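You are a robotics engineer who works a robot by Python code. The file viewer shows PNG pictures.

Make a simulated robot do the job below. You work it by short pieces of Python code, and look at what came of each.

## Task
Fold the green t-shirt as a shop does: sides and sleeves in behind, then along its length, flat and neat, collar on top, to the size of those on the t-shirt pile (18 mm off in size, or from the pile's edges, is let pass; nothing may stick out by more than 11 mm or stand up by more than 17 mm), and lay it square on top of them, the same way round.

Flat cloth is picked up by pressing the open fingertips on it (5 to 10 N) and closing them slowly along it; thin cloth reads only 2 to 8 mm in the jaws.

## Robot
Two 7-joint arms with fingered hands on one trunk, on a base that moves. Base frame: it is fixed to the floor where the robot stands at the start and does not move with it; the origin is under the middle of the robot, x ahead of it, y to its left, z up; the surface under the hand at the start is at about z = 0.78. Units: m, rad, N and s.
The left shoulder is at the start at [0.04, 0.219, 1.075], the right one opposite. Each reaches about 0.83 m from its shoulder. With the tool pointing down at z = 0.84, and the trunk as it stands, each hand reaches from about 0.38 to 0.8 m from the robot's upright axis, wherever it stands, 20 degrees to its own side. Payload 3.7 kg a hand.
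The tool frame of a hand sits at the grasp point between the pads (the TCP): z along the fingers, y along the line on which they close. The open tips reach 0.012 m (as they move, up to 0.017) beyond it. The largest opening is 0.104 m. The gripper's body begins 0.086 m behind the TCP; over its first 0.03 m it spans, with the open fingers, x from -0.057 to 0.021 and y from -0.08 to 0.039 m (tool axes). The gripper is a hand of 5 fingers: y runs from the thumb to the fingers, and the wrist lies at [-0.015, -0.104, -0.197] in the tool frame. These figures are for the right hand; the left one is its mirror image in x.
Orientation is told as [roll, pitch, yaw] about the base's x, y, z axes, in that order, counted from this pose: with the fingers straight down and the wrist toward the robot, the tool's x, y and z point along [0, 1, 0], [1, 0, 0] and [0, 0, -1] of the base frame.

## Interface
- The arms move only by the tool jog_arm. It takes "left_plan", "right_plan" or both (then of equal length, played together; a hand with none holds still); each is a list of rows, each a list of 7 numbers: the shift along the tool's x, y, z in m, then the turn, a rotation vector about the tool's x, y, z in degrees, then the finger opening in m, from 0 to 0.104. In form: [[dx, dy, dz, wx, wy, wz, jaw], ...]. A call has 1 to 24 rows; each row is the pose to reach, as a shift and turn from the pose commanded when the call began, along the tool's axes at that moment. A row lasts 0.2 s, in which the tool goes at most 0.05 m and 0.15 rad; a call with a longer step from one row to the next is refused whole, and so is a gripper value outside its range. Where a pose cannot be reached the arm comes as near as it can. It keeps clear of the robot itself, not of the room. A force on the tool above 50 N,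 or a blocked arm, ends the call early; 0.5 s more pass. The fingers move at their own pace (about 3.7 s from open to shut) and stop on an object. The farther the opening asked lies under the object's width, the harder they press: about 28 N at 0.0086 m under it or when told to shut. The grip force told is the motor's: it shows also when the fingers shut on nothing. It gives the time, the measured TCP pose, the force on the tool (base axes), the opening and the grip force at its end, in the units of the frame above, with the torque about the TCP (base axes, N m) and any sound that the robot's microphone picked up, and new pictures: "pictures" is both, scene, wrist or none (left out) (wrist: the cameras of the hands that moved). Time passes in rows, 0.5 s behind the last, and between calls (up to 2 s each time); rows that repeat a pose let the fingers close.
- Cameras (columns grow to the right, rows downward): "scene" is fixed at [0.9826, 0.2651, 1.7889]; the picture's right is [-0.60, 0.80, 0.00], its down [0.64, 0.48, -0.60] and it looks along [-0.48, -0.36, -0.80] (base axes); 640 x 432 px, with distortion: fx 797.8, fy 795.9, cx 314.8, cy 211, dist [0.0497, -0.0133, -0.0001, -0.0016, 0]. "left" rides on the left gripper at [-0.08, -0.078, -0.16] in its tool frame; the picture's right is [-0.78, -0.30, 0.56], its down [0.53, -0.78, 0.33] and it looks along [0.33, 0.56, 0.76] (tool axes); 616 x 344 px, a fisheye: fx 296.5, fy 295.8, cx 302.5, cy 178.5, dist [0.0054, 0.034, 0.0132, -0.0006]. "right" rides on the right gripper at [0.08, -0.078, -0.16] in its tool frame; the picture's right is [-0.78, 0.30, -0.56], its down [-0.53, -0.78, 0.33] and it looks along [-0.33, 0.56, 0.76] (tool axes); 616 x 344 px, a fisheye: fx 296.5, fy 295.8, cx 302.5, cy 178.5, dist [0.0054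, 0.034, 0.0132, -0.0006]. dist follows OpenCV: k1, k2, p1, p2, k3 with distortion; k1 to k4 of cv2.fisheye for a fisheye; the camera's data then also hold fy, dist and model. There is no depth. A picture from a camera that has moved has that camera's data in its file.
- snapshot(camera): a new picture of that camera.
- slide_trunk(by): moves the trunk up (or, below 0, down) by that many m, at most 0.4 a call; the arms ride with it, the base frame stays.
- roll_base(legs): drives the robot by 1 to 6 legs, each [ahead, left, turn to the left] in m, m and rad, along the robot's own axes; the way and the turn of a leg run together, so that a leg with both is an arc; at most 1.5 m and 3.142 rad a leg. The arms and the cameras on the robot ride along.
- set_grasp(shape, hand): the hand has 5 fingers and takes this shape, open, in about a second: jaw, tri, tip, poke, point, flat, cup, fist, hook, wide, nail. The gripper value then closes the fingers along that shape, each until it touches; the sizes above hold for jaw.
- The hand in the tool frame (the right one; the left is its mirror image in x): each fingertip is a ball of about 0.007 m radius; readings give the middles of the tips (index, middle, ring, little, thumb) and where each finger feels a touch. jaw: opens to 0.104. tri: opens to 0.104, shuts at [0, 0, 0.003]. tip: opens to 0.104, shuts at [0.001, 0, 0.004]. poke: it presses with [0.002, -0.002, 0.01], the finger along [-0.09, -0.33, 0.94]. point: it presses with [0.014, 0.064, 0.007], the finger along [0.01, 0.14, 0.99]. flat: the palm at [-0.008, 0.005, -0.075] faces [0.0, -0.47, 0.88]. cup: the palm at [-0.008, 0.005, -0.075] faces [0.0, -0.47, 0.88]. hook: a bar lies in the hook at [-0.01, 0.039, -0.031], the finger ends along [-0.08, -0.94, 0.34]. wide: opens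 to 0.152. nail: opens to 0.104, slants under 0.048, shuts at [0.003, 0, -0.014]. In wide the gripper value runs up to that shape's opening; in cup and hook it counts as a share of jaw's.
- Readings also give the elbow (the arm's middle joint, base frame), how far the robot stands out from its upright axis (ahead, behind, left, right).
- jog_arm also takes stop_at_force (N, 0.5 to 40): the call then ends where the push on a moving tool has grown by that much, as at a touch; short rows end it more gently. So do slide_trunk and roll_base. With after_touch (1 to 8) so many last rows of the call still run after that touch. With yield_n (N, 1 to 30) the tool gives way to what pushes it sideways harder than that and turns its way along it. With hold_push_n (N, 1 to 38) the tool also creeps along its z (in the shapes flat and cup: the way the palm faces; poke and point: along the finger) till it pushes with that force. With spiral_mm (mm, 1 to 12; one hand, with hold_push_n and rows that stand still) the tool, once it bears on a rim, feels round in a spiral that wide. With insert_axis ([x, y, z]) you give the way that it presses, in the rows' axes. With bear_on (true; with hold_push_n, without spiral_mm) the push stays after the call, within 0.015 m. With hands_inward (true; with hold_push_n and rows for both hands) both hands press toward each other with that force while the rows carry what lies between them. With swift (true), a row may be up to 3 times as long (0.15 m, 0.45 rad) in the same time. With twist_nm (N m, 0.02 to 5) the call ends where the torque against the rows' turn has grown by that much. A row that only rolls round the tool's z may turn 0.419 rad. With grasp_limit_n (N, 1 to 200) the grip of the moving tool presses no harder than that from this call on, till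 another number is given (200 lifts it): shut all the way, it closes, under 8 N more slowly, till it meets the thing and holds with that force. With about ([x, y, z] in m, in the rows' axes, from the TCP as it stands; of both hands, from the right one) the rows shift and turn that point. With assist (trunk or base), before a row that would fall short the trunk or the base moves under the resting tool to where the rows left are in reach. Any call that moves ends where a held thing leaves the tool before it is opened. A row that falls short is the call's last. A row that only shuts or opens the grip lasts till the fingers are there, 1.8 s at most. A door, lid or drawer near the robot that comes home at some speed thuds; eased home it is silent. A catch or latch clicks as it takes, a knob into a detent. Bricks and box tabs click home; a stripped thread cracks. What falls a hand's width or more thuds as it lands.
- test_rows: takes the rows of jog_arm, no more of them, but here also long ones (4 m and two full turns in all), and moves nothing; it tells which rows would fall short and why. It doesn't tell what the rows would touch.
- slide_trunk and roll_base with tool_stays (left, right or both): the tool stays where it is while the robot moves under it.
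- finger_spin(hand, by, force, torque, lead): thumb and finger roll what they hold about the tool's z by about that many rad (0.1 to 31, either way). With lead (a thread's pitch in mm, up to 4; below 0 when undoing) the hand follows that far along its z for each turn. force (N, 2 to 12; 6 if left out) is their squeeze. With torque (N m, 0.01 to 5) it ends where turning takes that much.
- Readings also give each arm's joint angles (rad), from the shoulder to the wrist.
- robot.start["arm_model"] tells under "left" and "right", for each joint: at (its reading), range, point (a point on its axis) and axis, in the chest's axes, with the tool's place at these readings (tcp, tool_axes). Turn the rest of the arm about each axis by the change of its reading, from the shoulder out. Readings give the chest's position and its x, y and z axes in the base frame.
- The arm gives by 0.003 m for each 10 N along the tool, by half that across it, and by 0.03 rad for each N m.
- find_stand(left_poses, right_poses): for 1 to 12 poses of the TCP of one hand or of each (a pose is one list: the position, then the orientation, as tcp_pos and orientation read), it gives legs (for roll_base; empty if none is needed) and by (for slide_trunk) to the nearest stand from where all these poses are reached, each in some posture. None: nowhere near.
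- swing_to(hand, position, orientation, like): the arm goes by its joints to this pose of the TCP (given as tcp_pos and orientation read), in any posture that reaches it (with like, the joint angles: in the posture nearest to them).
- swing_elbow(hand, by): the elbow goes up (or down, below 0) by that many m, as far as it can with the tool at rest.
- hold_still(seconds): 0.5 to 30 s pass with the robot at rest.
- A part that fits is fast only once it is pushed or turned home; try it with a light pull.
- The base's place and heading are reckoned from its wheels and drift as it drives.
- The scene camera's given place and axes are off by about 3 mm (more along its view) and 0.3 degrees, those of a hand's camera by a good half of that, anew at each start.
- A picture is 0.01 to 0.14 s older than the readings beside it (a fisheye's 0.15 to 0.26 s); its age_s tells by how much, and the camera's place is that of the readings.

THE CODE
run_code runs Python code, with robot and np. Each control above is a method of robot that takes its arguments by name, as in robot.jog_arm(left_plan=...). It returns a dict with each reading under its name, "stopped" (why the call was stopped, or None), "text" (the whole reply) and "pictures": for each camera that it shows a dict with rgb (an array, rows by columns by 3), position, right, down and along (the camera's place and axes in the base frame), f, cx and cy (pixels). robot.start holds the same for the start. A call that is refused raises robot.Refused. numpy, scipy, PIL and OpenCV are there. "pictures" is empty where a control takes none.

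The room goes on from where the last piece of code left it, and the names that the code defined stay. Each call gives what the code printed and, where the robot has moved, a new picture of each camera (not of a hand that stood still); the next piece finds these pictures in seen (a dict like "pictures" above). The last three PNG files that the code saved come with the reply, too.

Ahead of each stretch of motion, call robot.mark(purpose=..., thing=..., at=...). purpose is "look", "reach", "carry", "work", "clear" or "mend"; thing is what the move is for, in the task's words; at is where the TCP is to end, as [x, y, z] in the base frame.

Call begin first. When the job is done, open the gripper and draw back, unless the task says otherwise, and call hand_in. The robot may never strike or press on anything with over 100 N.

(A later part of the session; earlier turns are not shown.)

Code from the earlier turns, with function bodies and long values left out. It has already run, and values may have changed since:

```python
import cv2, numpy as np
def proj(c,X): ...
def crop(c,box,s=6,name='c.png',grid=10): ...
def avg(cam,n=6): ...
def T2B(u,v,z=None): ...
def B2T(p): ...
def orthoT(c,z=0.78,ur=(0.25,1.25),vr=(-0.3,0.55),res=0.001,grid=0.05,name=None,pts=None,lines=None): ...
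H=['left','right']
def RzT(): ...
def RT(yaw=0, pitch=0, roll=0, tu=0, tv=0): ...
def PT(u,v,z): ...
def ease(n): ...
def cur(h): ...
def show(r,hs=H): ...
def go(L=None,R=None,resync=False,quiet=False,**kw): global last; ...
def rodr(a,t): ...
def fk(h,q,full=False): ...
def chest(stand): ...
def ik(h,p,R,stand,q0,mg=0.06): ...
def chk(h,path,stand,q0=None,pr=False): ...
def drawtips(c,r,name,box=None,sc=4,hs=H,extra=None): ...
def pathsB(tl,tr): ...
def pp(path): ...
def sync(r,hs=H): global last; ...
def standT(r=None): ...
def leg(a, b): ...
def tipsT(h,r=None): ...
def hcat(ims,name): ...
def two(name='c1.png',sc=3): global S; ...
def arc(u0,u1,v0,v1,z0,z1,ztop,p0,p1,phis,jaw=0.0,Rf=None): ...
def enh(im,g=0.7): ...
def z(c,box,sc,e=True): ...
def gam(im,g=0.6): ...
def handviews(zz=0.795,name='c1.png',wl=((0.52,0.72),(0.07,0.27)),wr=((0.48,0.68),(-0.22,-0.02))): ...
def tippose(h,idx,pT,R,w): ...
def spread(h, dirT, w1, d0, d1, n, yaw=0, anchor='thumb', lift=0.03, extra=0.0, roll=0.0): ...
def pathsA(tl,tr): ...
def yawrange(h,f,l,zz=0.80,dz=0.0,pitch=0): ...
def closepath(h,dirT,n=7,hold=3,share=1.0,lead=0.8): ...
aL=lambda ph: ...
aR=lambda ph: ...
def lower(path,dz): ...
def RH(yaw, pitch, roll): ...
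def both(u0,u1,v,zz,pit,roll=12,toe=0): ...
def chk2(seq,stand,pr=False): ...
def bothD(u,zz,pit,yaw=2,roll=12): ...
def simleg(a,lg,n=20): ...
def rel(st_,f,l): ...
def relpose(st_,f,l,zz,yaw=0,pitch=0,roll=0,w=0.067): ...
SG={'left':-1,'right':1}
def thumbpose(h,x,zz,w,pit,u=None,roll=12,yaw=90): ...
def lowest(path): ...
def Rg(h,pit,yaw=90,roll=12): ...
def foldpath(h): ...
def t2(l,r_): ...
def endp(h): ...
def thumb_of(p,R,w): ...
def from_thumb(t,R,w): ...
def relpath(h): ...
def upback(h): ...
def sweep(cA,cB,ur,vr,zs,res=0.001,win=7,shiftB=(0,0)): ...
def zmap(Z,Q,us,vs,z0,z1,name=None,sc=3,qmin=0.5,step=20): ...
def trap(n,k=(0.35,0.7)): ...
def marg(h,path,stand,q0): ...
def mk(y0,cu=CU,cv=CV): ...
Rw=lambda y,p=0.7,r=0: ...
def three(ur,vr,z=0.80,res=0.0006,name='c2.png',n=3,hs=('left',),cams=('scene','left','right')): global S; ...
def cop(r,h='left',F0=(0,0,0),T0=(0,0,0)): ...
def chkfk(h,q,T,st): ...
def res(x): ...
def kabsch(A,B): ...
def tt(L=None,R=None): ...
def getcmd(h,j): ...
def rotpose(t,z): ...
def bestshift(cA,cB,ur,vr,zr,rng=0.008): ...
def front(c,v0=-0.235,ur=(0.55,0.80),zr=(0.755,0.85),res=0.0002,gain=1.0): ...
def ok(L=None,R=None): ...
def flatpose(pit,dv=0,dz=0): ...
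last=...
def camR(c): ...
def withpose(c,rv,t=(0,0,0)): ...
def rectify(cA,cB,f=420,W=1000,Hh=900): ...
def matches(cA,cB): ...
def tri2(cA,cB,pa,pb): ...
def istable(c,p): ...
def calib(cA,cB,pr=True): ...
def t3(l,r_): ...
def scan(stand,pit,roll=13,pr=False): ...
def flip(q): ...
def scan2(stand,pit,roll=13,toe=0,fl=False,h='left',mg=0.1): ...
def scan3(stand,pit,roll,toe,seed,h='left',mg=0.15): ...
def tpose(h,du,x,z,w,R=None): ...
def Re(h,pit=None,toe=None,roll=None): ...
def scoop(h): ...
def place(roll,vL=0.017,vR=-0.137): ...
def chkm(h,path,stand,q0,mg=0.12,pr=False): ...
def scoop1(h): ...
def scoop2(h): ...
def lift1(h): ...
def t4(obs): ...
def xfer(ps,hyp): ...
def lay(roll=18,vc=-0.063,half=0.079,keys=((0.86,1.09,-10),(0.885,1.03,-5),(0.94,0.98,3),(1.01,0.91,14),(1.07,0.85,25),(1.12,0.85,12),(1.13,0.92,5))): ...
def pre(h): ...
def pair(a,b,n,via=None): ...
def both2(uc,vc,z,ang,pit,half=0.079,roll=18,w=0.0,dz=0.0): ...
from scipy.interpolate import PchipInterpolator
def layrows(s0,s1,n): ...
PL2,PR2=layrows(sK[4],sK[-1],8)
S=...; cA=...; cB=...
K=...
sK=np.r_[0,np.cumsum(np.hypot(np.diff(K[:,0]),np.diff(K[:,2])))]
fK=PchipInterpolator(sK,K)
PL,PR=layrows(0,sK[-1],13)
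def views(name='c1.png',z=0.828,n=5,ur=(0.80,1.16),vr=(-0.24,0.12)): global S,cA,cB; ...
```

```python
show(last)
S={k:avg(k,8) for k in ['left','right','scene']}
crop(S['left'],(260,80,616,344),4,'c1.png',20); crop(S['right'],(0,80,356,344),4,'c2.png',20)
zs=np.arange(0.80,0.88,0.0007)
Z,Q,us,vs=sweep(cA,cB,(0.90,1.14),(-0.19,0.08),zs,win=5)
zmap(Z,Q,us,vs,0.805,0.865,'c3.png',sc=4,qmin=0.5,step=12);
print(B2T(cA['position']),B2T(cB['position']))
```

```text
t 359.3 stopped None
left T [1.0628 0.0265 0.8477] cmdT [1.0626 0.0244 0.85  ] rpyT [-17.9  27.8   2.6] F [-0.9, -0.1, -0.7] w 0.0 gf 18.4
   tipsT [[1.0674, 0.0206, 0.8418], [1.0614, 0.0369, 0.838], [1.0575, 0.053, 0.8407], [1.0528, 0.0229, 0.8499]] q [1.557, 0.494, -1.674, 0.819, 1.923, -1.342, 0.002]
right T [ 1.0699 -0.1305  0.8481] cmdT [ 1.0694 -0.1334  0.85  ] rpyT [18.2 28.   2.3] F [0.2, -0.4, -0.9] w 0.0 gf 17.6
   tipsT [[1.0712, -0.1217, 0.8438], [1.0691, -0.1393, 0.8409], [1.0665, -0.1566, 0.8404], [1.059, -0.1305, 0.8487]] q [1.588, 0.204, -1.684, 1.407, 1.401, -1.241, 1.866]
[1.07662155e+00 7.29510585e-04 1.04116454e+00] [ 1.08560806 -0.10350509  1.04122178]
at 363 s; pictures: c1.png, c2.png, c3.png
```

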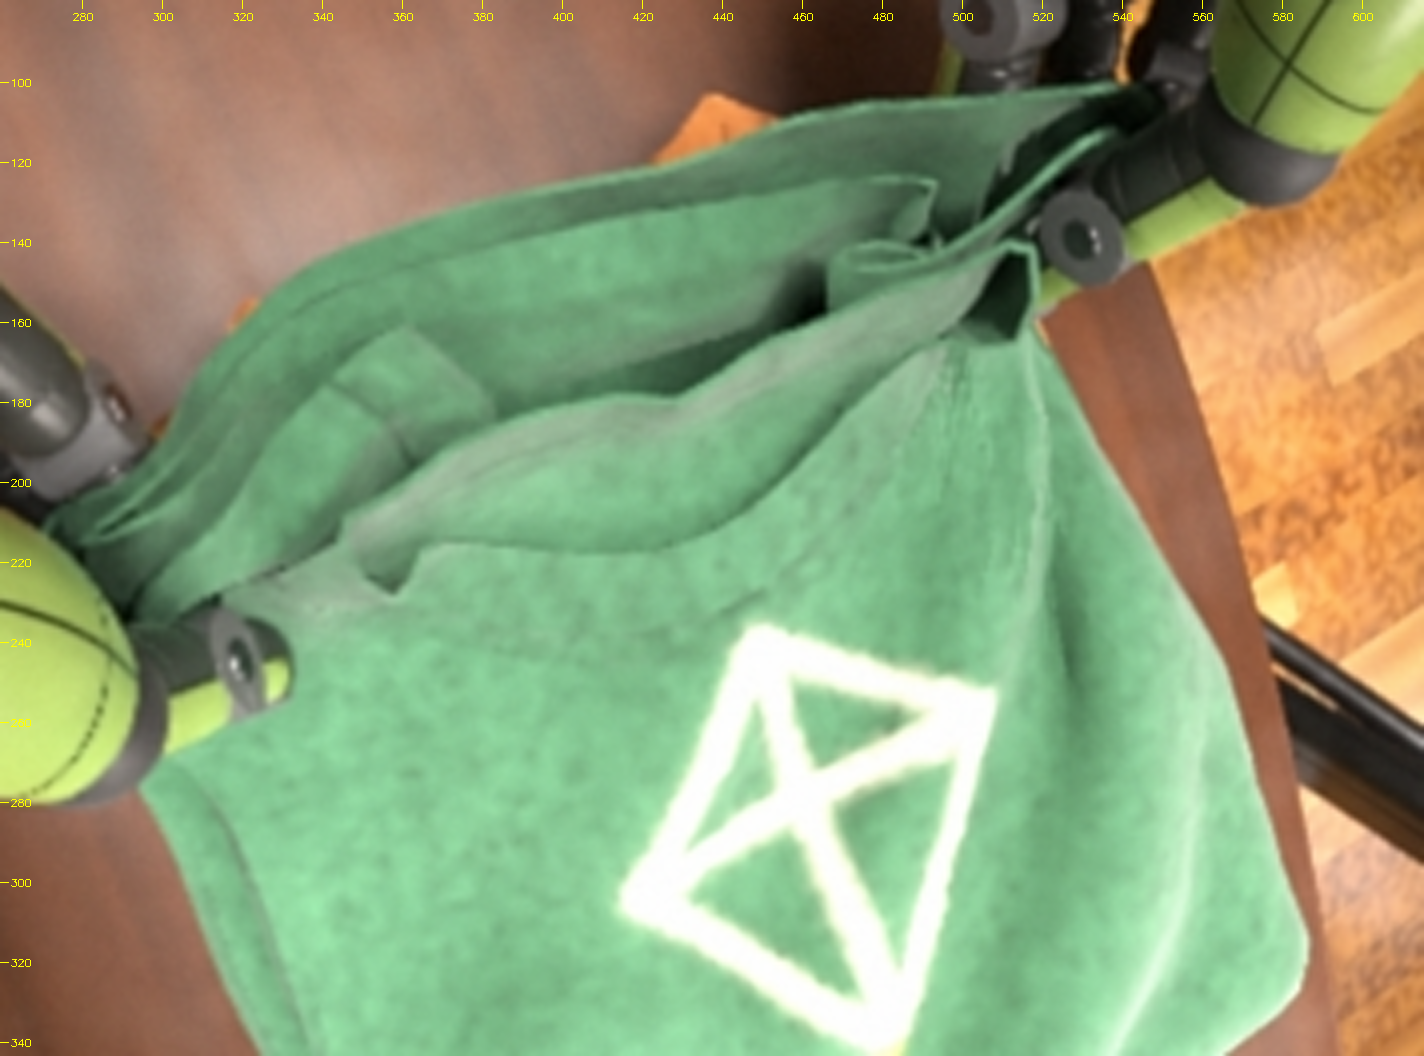

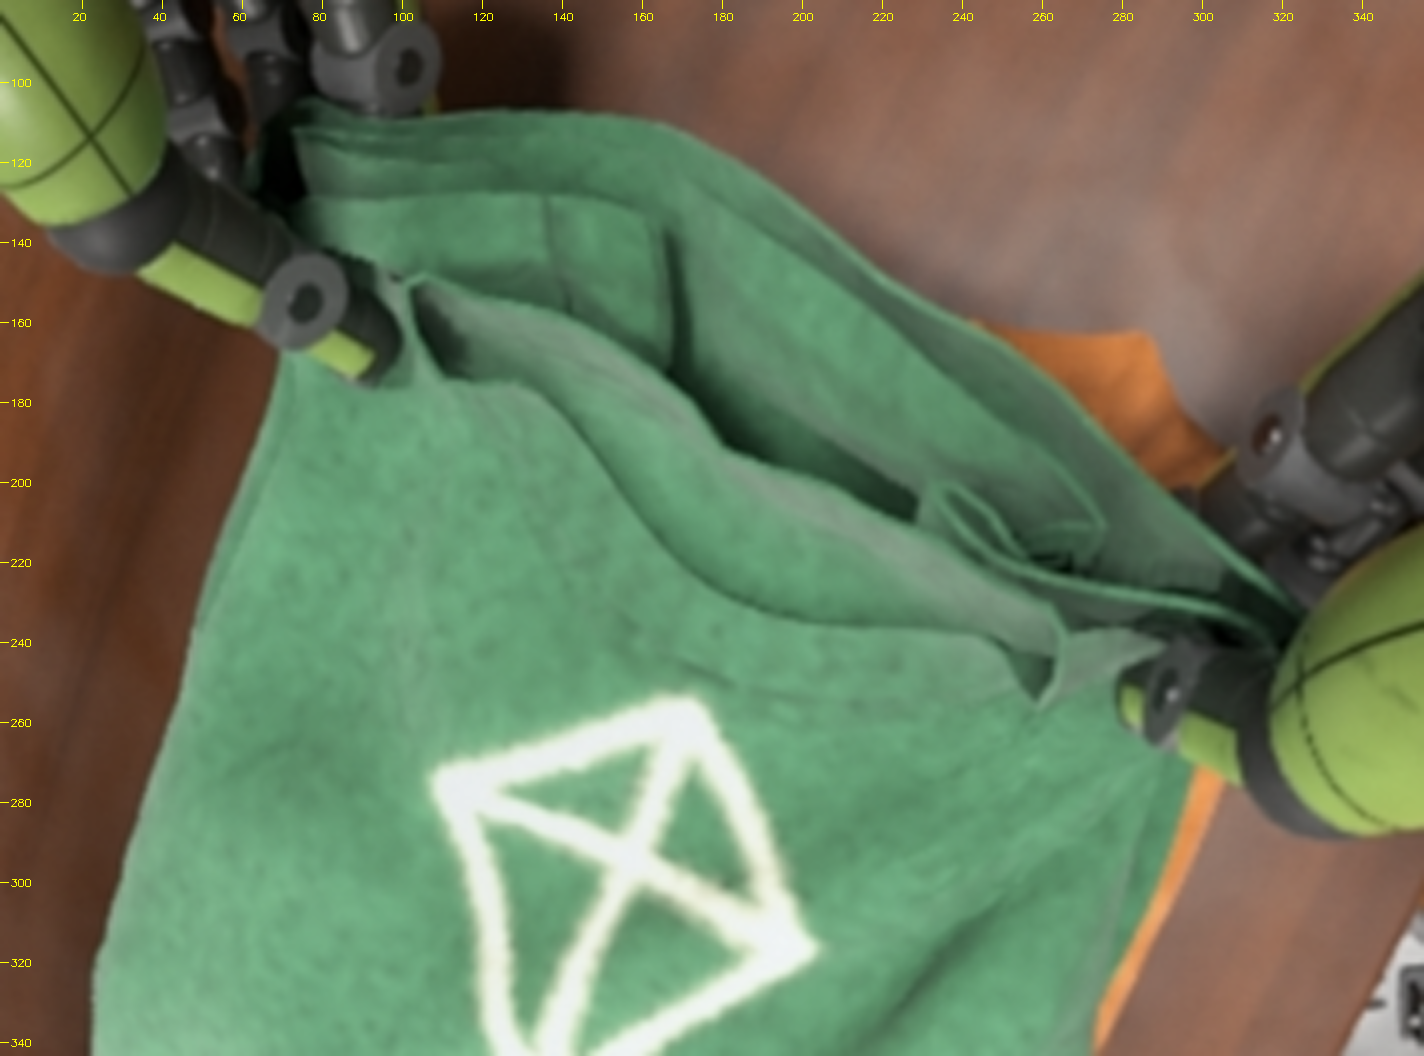

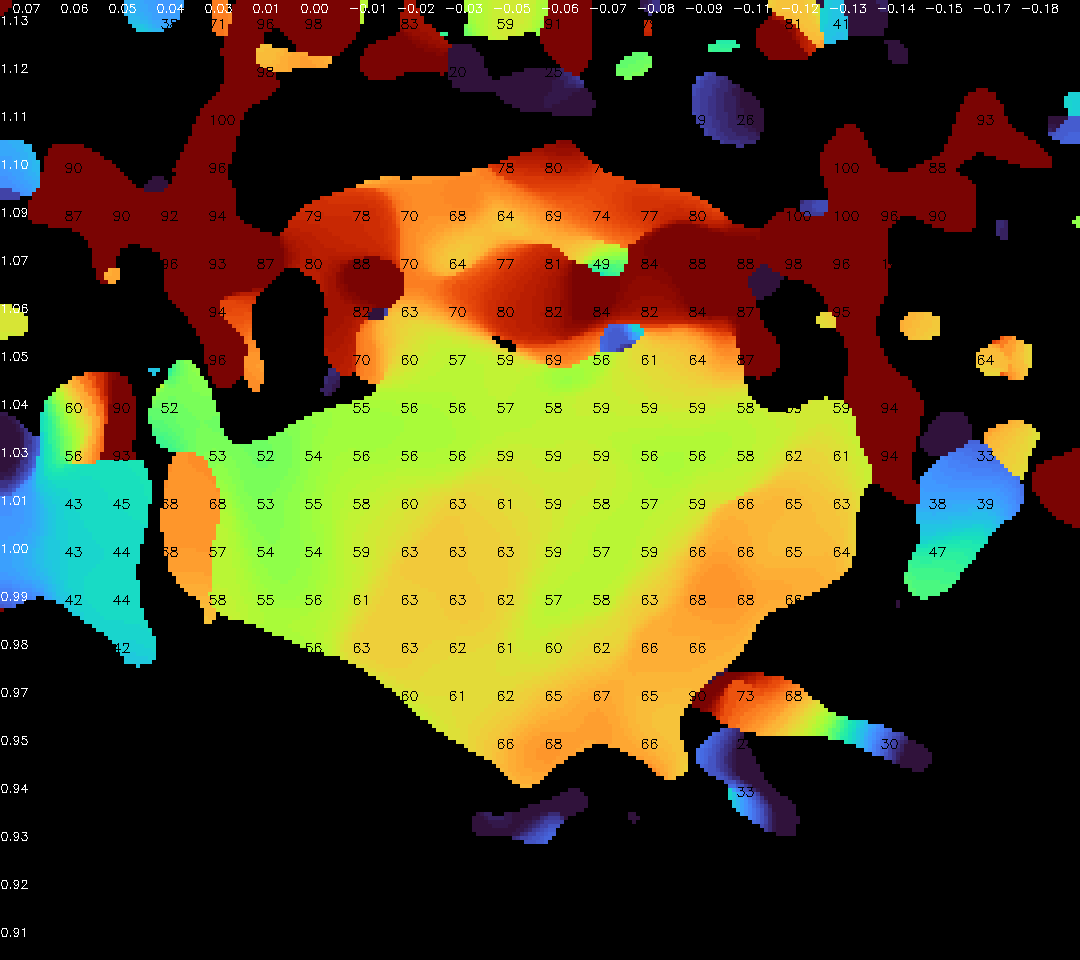

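```python
def release(h):
    p,R,w=cur(h); t0=B2T(thumb_of(p,R,0)); dvv={'left':-0.002,'right':-0.004}[h]
    Rr=lambda pit:RT(yaw=2.5,pitch=pit,roll=SG[h]*18)
    out=[]
    for t in (0.35,0.75,1.0):
        Rn=Rr(28+2*t); out.append((from_thumb(PT(t0[0]-0.001*t,t0[1]+dvv*t,t0[2]-0.010*t),Rn,0),Rn,0.0))
    du=[0.000,0.000,0.001,0.004,0.010,0.018,0.027,0.037,0.047,0.056,0.061,0.063]
    dz=[0.001,0.002,0.003,0.004,0.004,0.004,0.004,0.004,0.005,0.008,0.016,0.028]
    pit=[29,27,24,21,18,15,12,10,8,7,6,5]
    for i,(a,b,c) in enumerate(zip(du,dz,pit)):
        wa=min(0.056,0.0056*(i+0.6)); wc=min(0.056,max(0.014,0.0056*(i+1)))
        Rn=Rr(c); out.append((from_thumb(PT(t0[0]-0.001+a,t0[1]+dvv+a*0.044,t0[2]-0.010+b),Rn,wa),Rn,wc))
    return out
PL,PR=release('left'),release('right')
for p,R,w in PL: print(np.round(B2T(p+R@[0.011,w/2+0.0075,0.004]),3),np.round(B2T(thumb_of(p,R,w)),3),round(w,3))
if ok(PL,PR):
    robot.mark(purpose="clear",thing="green t-shirt: let go of the collar end",at=[float(x) for x in PL[-1][0]])
    r=go(PL,PR); views(ur=(0.86,1.20))
    crop(S['left'],(260,120,616,344),4,'c2.png',20); crop(S['right'],(0,120,356,344),4,'c3.png',20)
```

```text
[1.065 0.033 0.836] [1.054 0.022 0.848] 0.0
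[1.064 0.032 0.832] [1.054 0.022 0.844] 0.0
[1.064 0.032 0.83 ] [1.054 0.021 0.841] 0.0
[1.072 0.032 0.827] [1.049 0.021 0.845] 0.014
[1.075 0.032 0.827] [1.051 0.021 0.844] 0.014
[1.08  0.032 0.828] [1.054 0.021 0.844] 0.017
[1.089 0.033 0.828] [1.057 0.021 0.845] 0.022
[1.102 0.033 0.828] [1.063 0.022 0.845] 0.028
[1.116 0.034 0.829] [1.071 0.022 0.845] 0.034
[1.131 0.035 0.83 ] [1.08  0.022 0.845] 0.039
[1.147 0.035 0.831] [1.09  0.023 0.845] 0.045
[1.163 0.036 0.833] [1.1   0.023 0.846] 0.05
[1.178 0.037 0.836] [1.109 0.024 0.849] 0.056
[1.184 0.037 0.845] [1.115 0.024 0.857] 0.056
[1.186 0.037 0.858] [1.117 0.024 0.869] 0.056
t 366.8 stopped None
left T [1.1522 0.0284 0.8665] cmdT [1.1522 0.0264 0.8688] rpyT [-18.2   5.1   2.4] F [0.0, 0.2, -0.7] w 0.0549 gf 0.0
   tipsT [[1.1872, 0.0229, 0.861], [1.1866, 0.0393, 0.8563], [1.1857, 0.0571, 0.8556], [1.1147, 0.0255, 0.8671]] q [1.508, 0.452, -1.541, 0.747, 1.936, -1.028, -0.152]
right T [ 1.1592 -0.1312  0.8675] cmdT [ 1.1591 -0.1334  0.8688] rpyT [18.   5.1  2.5] F [0.4, -0.2, -0.7] w 0.0542 gf 0.0
   tipsT [[1.1936, -0.1227, 0.8628], [1.1938, -0.1389, 0.8575], [1.1943, -0.1567, 0.8558], [1.1228, -0.1315, 0.8678]] q [1.682, 0.201, -1.82, 1.396, 1.098, -1.187, 1.918]
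n 112 table 12 x [ 2.2  5.8  3.  -5.2 -3.3 -4.3  3.7 -1.3 -2.8 -0.1] med res px 0.31
at 367 s; pictures: scene, right, left, c1.png, c2.png, c3.png
```

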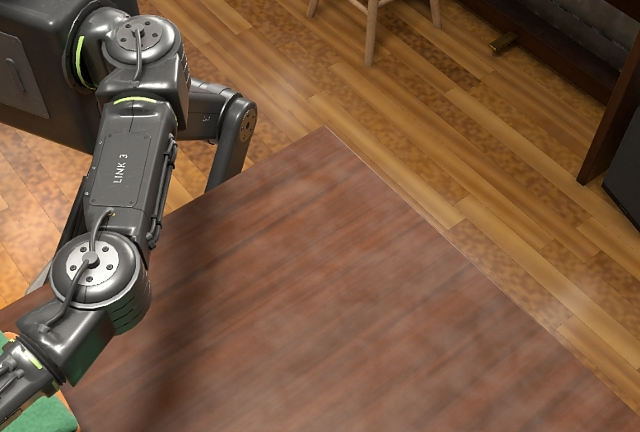

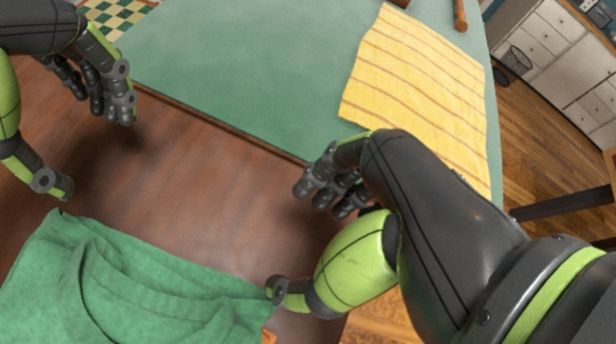

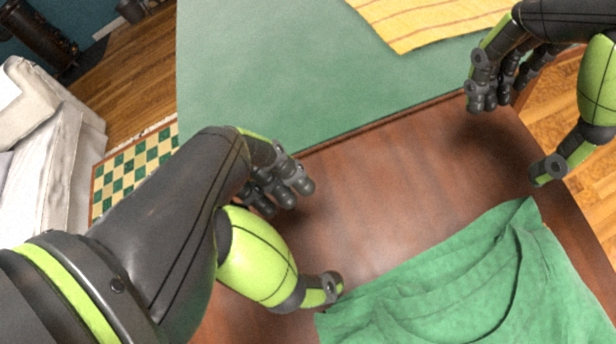

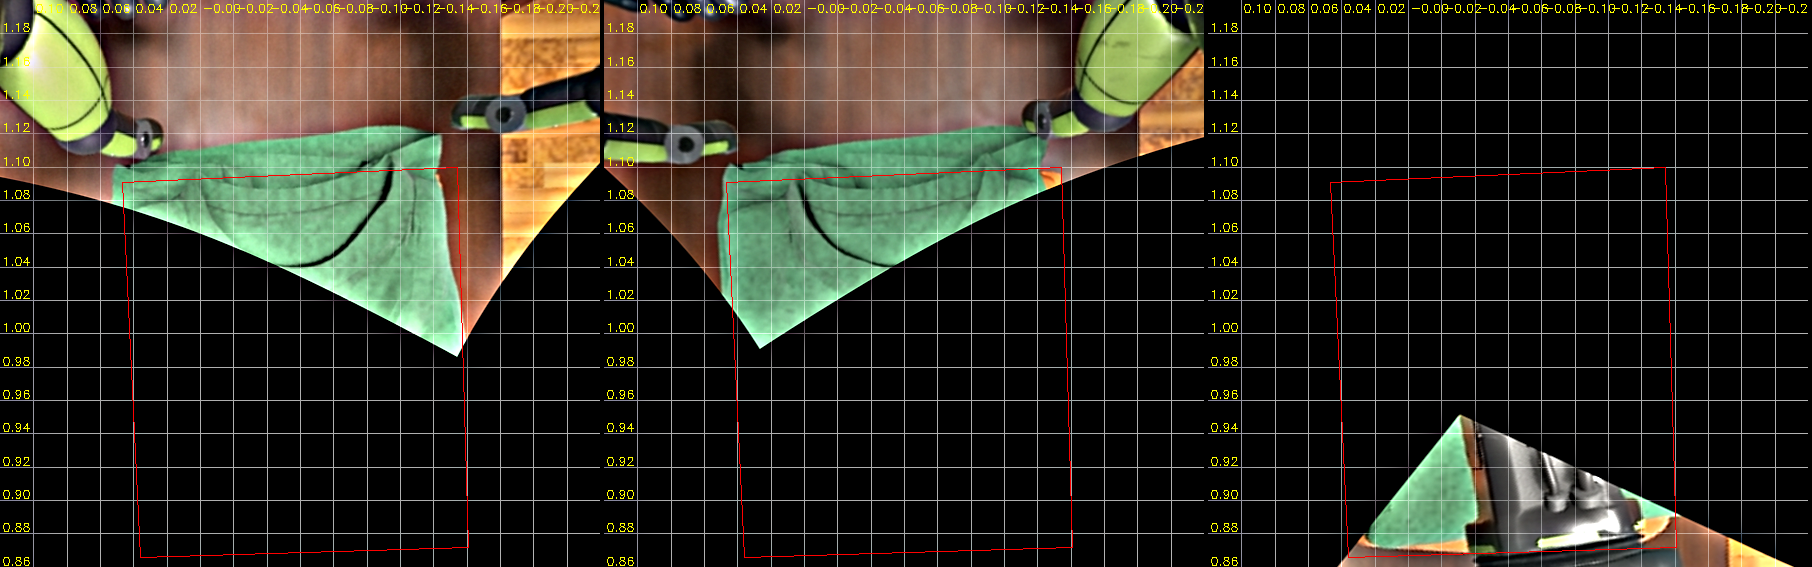

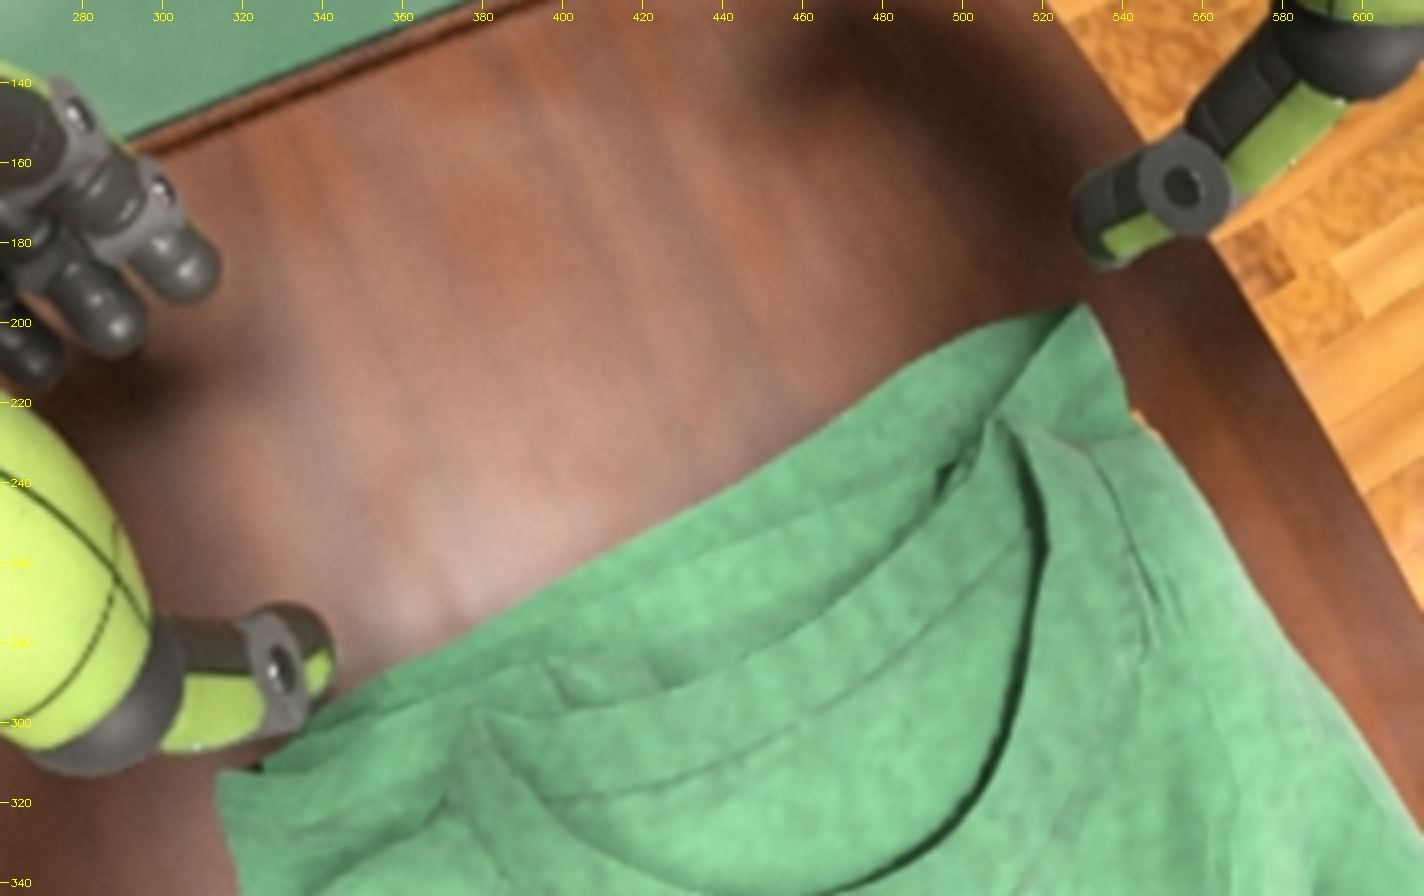

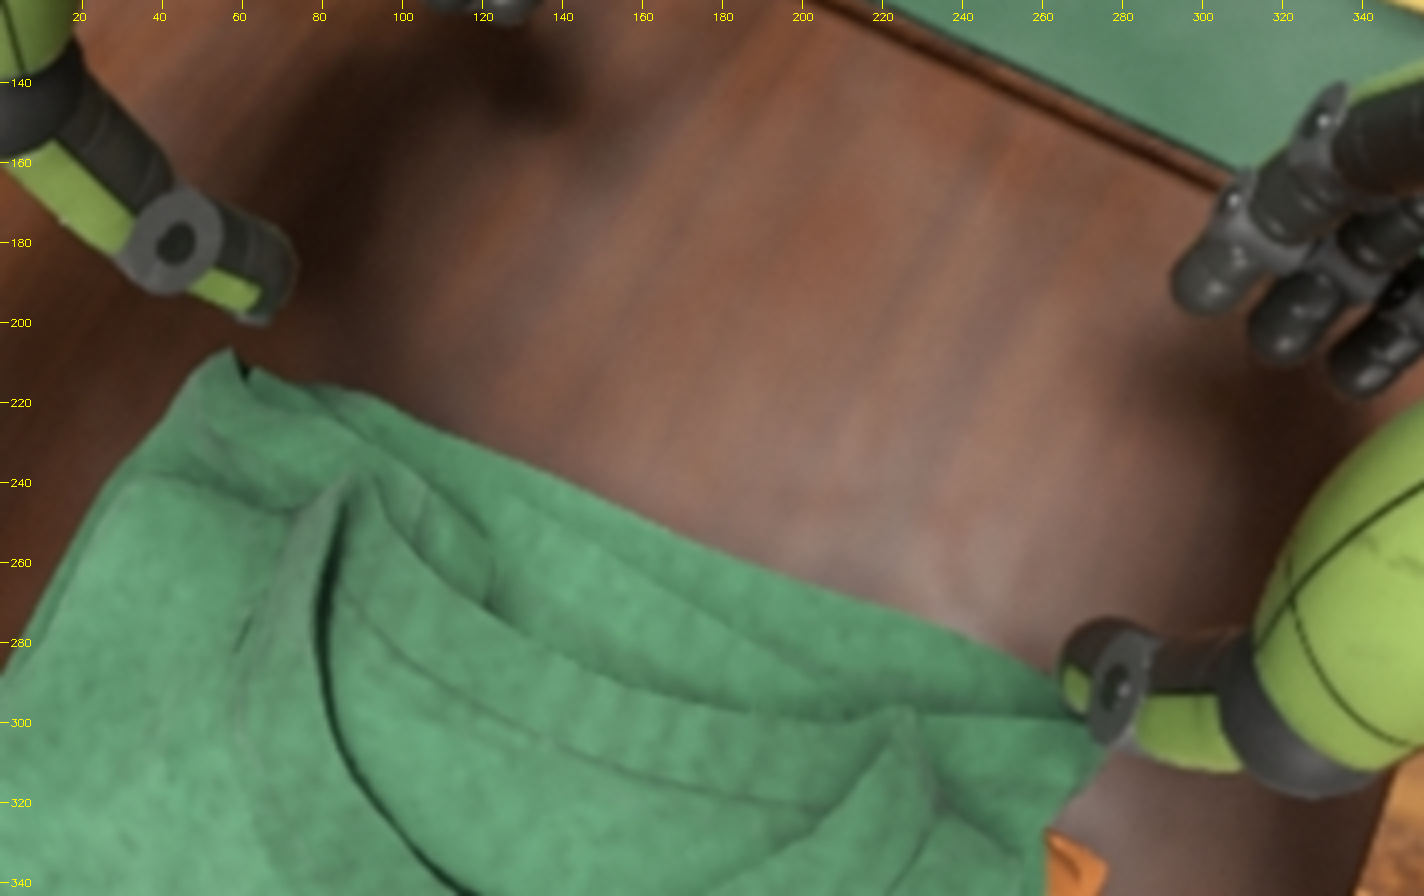

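```python
tg=both2(0.985,-0.055,0.985,2.5,10,half=0.105,roll=14,w=0.056)
a={h:cur(h) for h in H}
PL,PR=pair(a,tg,11,via=PT(1.14,-0.053,0.98))
if ok(PL,PR):
    robot.mark(purpose="clear",thing="green t-shirt: draw back over the pile",at=[float(x) for x in PL[-1][0]])
    r=go(PL,PR); views(n=8,z=0.83)
    crop(S['left'],(290,90,616,344),4,'c2.png',20); crop(S['right'],(0,90,326,344),4,'c3.png',20)
```

```text
t 369.6 stopped None
left T [0.9811 0.0523 0.9826] cmdT [0.9804 0.0499 0.985 ] rpyT [-13.8   9.8   2.8] F [-0.2, 0.1, -0.7] w 0.0549 gf 0.0
   tipsT [[1.0155, 0.0472, 0.9738], [1.0146, 0.064, 0.9703], [1.0137, 0.0817, 0.971], [0.9438, 0.0494, 0.9862]] q [1.833, 0.986, -1.646, 1.468, 1.892, -1.239, 0.129]
right T [ 0.9905 -0.1581  0.9833] cmdT [ 0.9896 -0.1599  0.985 ] rpyT [14.2  9.8  2.4] F [0.3, 0.1, -0.6] w 0.0542 gf 0.1
   tipsT [[1.0243, -0.1498, 0.9753], [1.0243, -0.1664, 0.9712], [1.0247, -0.1842, 0.9706], [0.9542, -0.1585, 0.9865]] q [1.939, 0.127, -1.623, 1.752, 1.415, -1.559, 2.173]
n 353 table 50 x [-1.3  7.9  3.4 -2.1 -1.4 -4.9  3.5 -1.5 -0.5 -0.2] med res px 0.21
at 370 s; pictures: scene, right, left, c1.png, c2.png, c3.png
```

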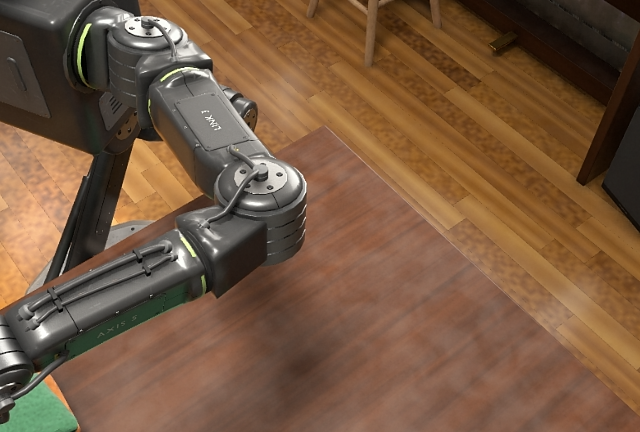

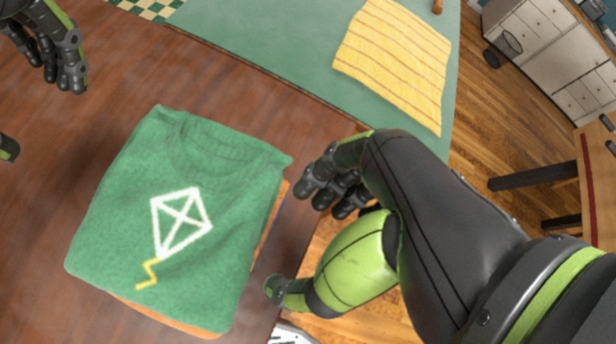

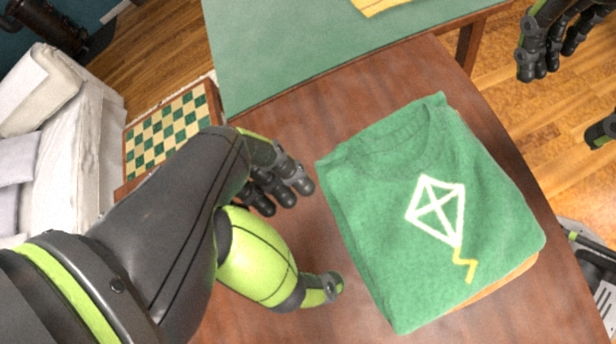

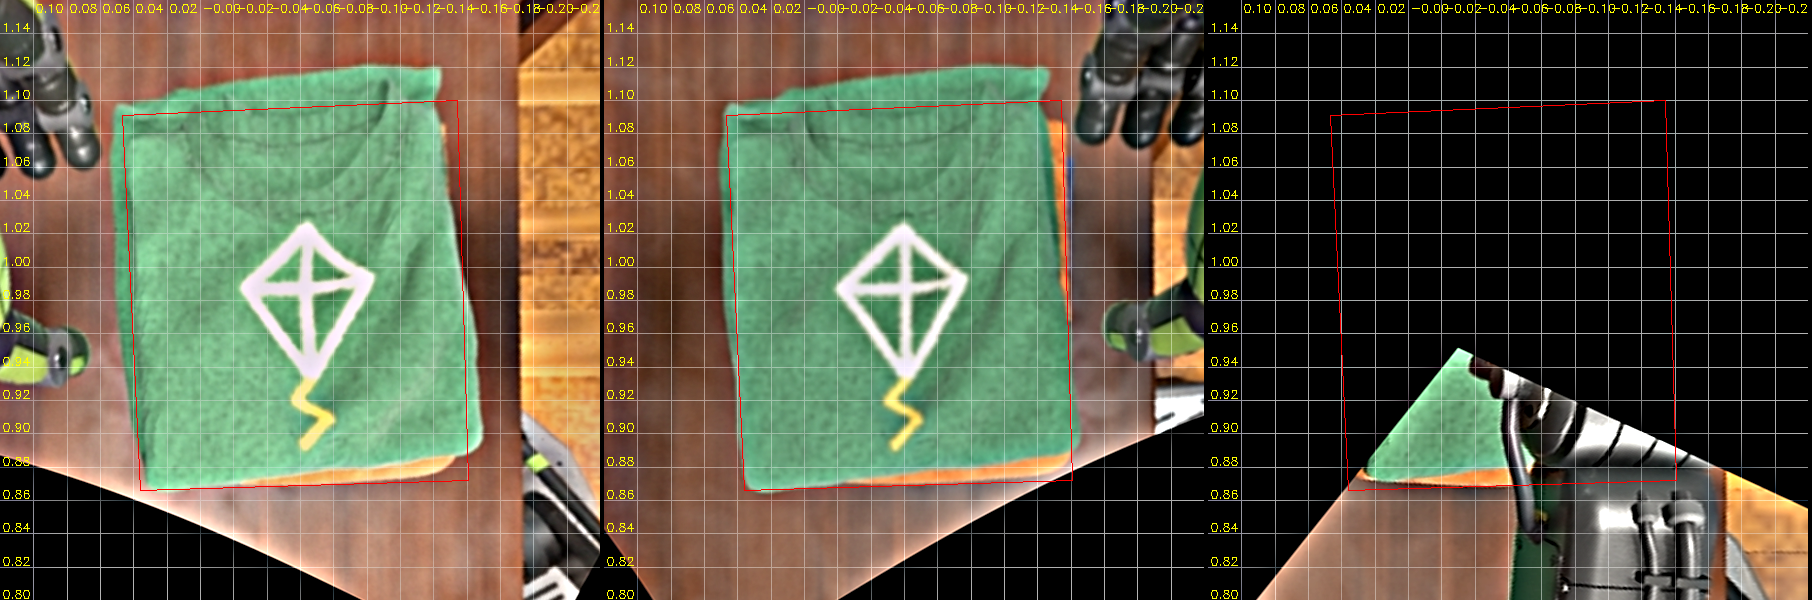

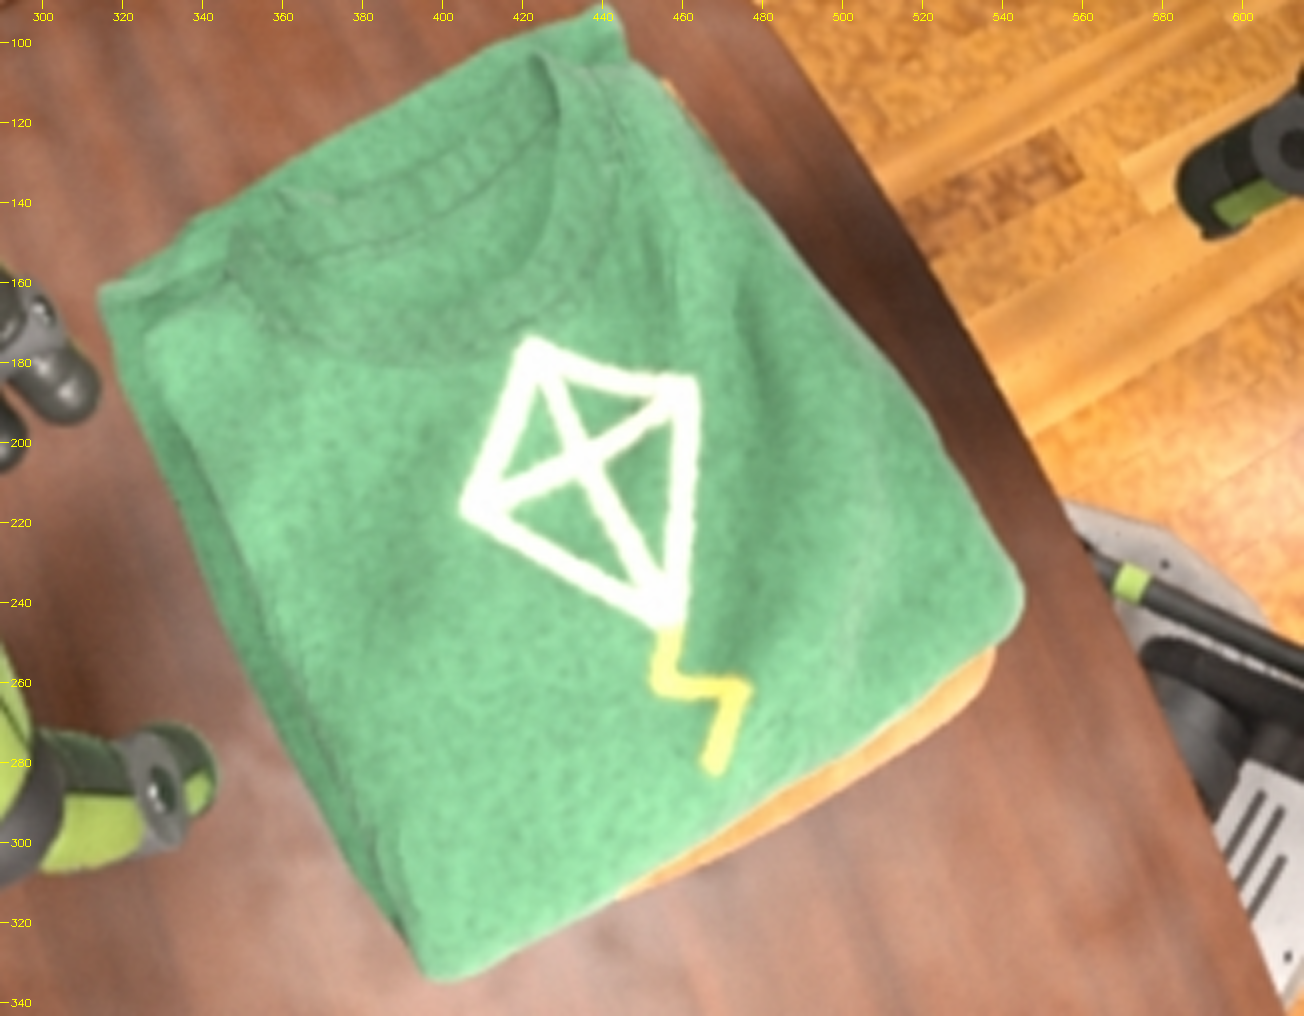

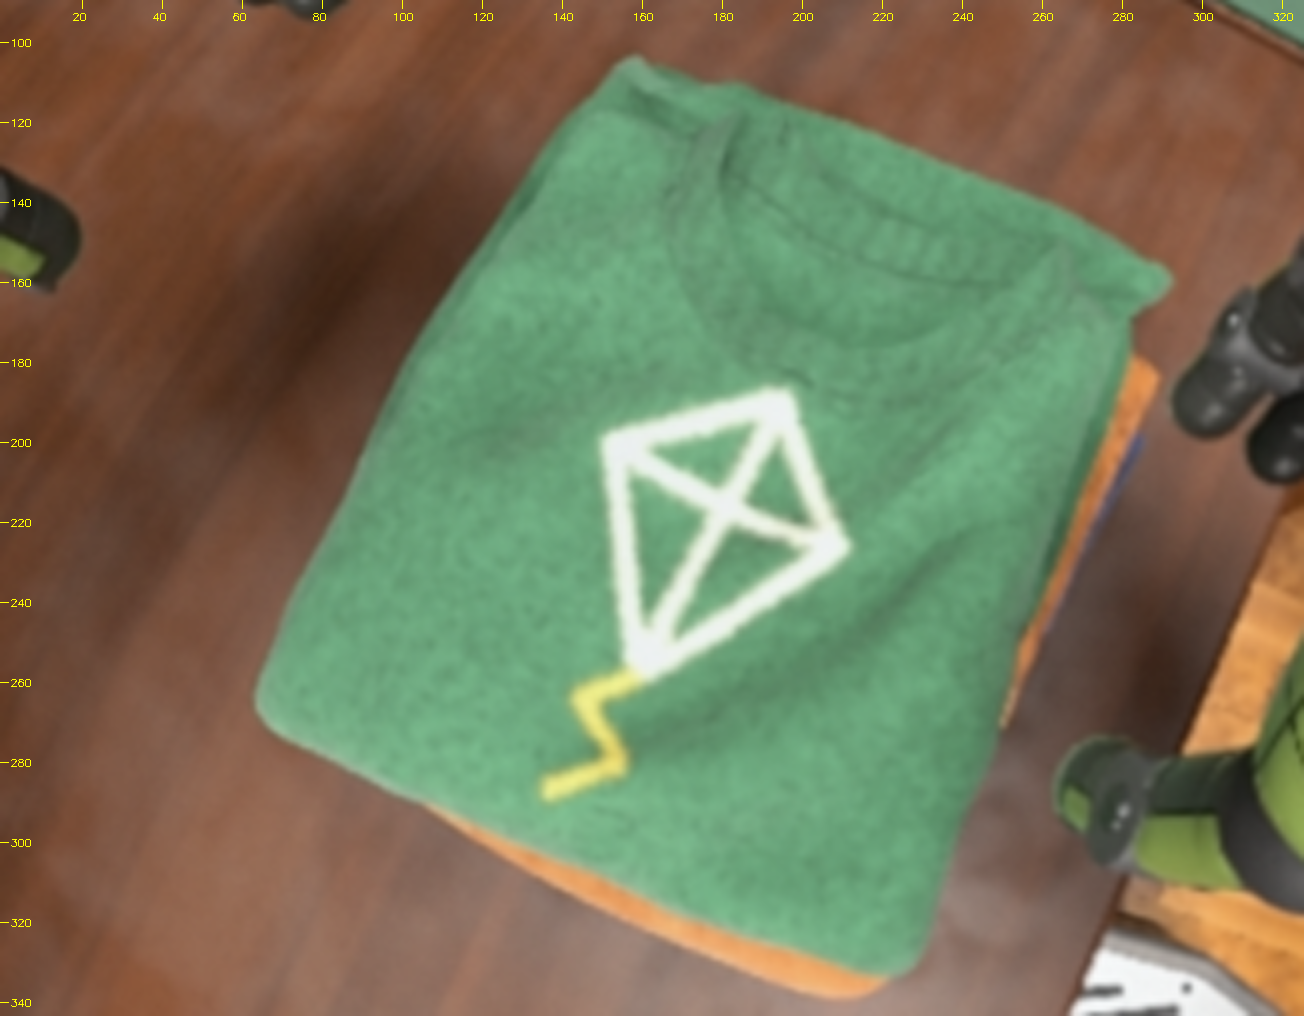

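```python
zs=np.arange(0.775,0.87,0.0007)
Z,Q,us,vs=sweep(cA,cB,(0.84,1.15),(-0.21,0.10),zs,win=5)
zmap(Z,Q,us,vs,0.805,0.86,'c1.png',sc=4,qmin=0.55,step=12);
def greenmask(c):
    x=c['rgb'].astype(float); return ((x[...,1]>x[...,0]*1.2)&(x[...,1]>x[...,2]*1.08)&(x[...,2]>x[...,0]*0.92)).astype(np.uint8)
def outline(z,cams,ur=(0.82,1.16),vr=(-0.21,0.10),res=0.0005):
    us=np.arange(ur[1],ur[0],-res); vs=np.arange(vr[1],vr[0],-res); V,U=np.meshgrid(vs,us); m=np.ones(U.shape,bool)
    for c in cams:
        uv=proj(c,T2B(U,V,z)).astype(np.float32); g=cv2.GaussianBlur(greenmask(c).astype(np.float32),(0,0),0.6)
        m&=cv2.remap(g,uv[...,0],uv[...,1],cv2.INTER_LINEAR,borderValue=1)>0.5
    m=cv2.morphologyEx(m.astype(np.uint8),cv2.MORPH_CLOSE,np.ones((25,25),np.uint8))
    n,lab=cv2.connectedComponents(m); k=lab[np.argmin(abs(us-1.0)),np.argmin(abs(vs-0.02))]
    return lab==k,U,V
def report(z):
    m,U,V=outline(z,(cA,cB)); a=np.radians(2.2); 
    x=(U-0.99)*np.cos(a)+(V+0.057)*np.sin(a); y=-(U-0.99)*np.sin(a)+(V+0.057)*np.cos(a)
    print('z',z,'along: ',[(round(y0,3),round(x[m&(abs(y-y0)<0.002)].min(),3),round(x[m&(abs(y-y0)<0.002)].max(),3)) for y0 in (0.085,0.05,0.0,-0.05,-0.08)])
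    print('      across:',[(round(x0,3),round(y[m&(abs(x-x0)<0.002)].max(),3),round(y[m&(abs(x-x0)<0.002)].min(),3)) for x0 in (-0.095,-0.05,0.0,0.05,0.09)])
np.set_printoptions(legacy='1.25')
for z in (0.818,0.826,0.834): report(z)
def pf(u,v):
    a=np.radians(2.2); return np.round([(u-0.99)*np.cos(a)+(v+0.057)*np.sin(a),-(u-0.99)*np.sin(a)+(v+0.057)*np.cos(a)],4)
for nm,l,r_ in (('tipL',(348,147),(185,116)),('tipR',(424,104),(264,150)),('hemL',(314.5,162),(157,104)),('hemR',(441,91),(291,159)),('shL',(327,172),(148,117)),('shR',(448,106),(282,171))):
    X,e=t3(l,r_); print(nm,X,pf(X[0],X[1]),e)
```

```text
z 0.818 along:  [(0.085, -0.122, 0.118), (0.05, -0.12, 0.124), (0.0, -0.115, 0.13), (-0.05, -0.112, 0.134), (-0.08, -0.108, 0.132)]
      across: [(-0.095, 0.099, -0.106), (-0.05, 0.104, -0.102), (0.0, 0.109, -0.096), (0.05, 0.108, -0.095), (0.09, 0.108, -0.093)]
z 0.826 along:  [(0.085, -0.121, 0.113), (0.05, -0.118, 0.12), (0.0, -0.113, 0.126), (-0.05, -0.11, 0.13), (-0.08, -0.107, 0.127)]
      across: [(-0.095, 0.098, -0.104), (-0.05, 0.101, -0.101), (0.0, 0.107, -0.096), (0.05, 0.106, -0.093), (0.09, 0.104, -0.091)]
z 0.834 along:  [(0.085, -0.119, 0.109), (0.05, -0.117, 0.116), (0.0, -0.112, 0.122), (-0.05, -0.109, 0.126), (-0.08, -0.105, 0.123)]
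      across: [(-0.095, 0.096, -0.103), (-0.05, 0.098, -0.1), (0.0, 0.103, -0.095), (0.05, 0.102, -0.089), (0.09, 0.1, -0.087)]
tipL [1.0992 0.0032 0.8288] [0.1114 0.056 ] [[-0.5, -1.0], [-0.4, 0.9]]
tipR [ 1.1062 -0.1089  0.838 ] [ 0.1141 -0.0563] [[0.0, -0.0], [0.0, -0.0]]
hemL [1.1011 0.0508 0.8202] [0.1152 0.1035] [[0.1, 0.2], [0.1, -0.2]]
hemR [ 1.1197 -0.1447  0.826 ] [ 0.1262 -0.0926] [[0.2, 0.4], [0.2, -0.5]]
shL [1.0706 0.0384 0.843 ] [0.0842 0.0922] [[0.4, 0.8], [0.4, -0.8]]
shR [ 1.0972 -0.1414  0.8254] [ 0.1039 -0.0885] [[-0.3, -0.6], [-0.3, 0.6]]
at 370 s; pictures: c1.png
```

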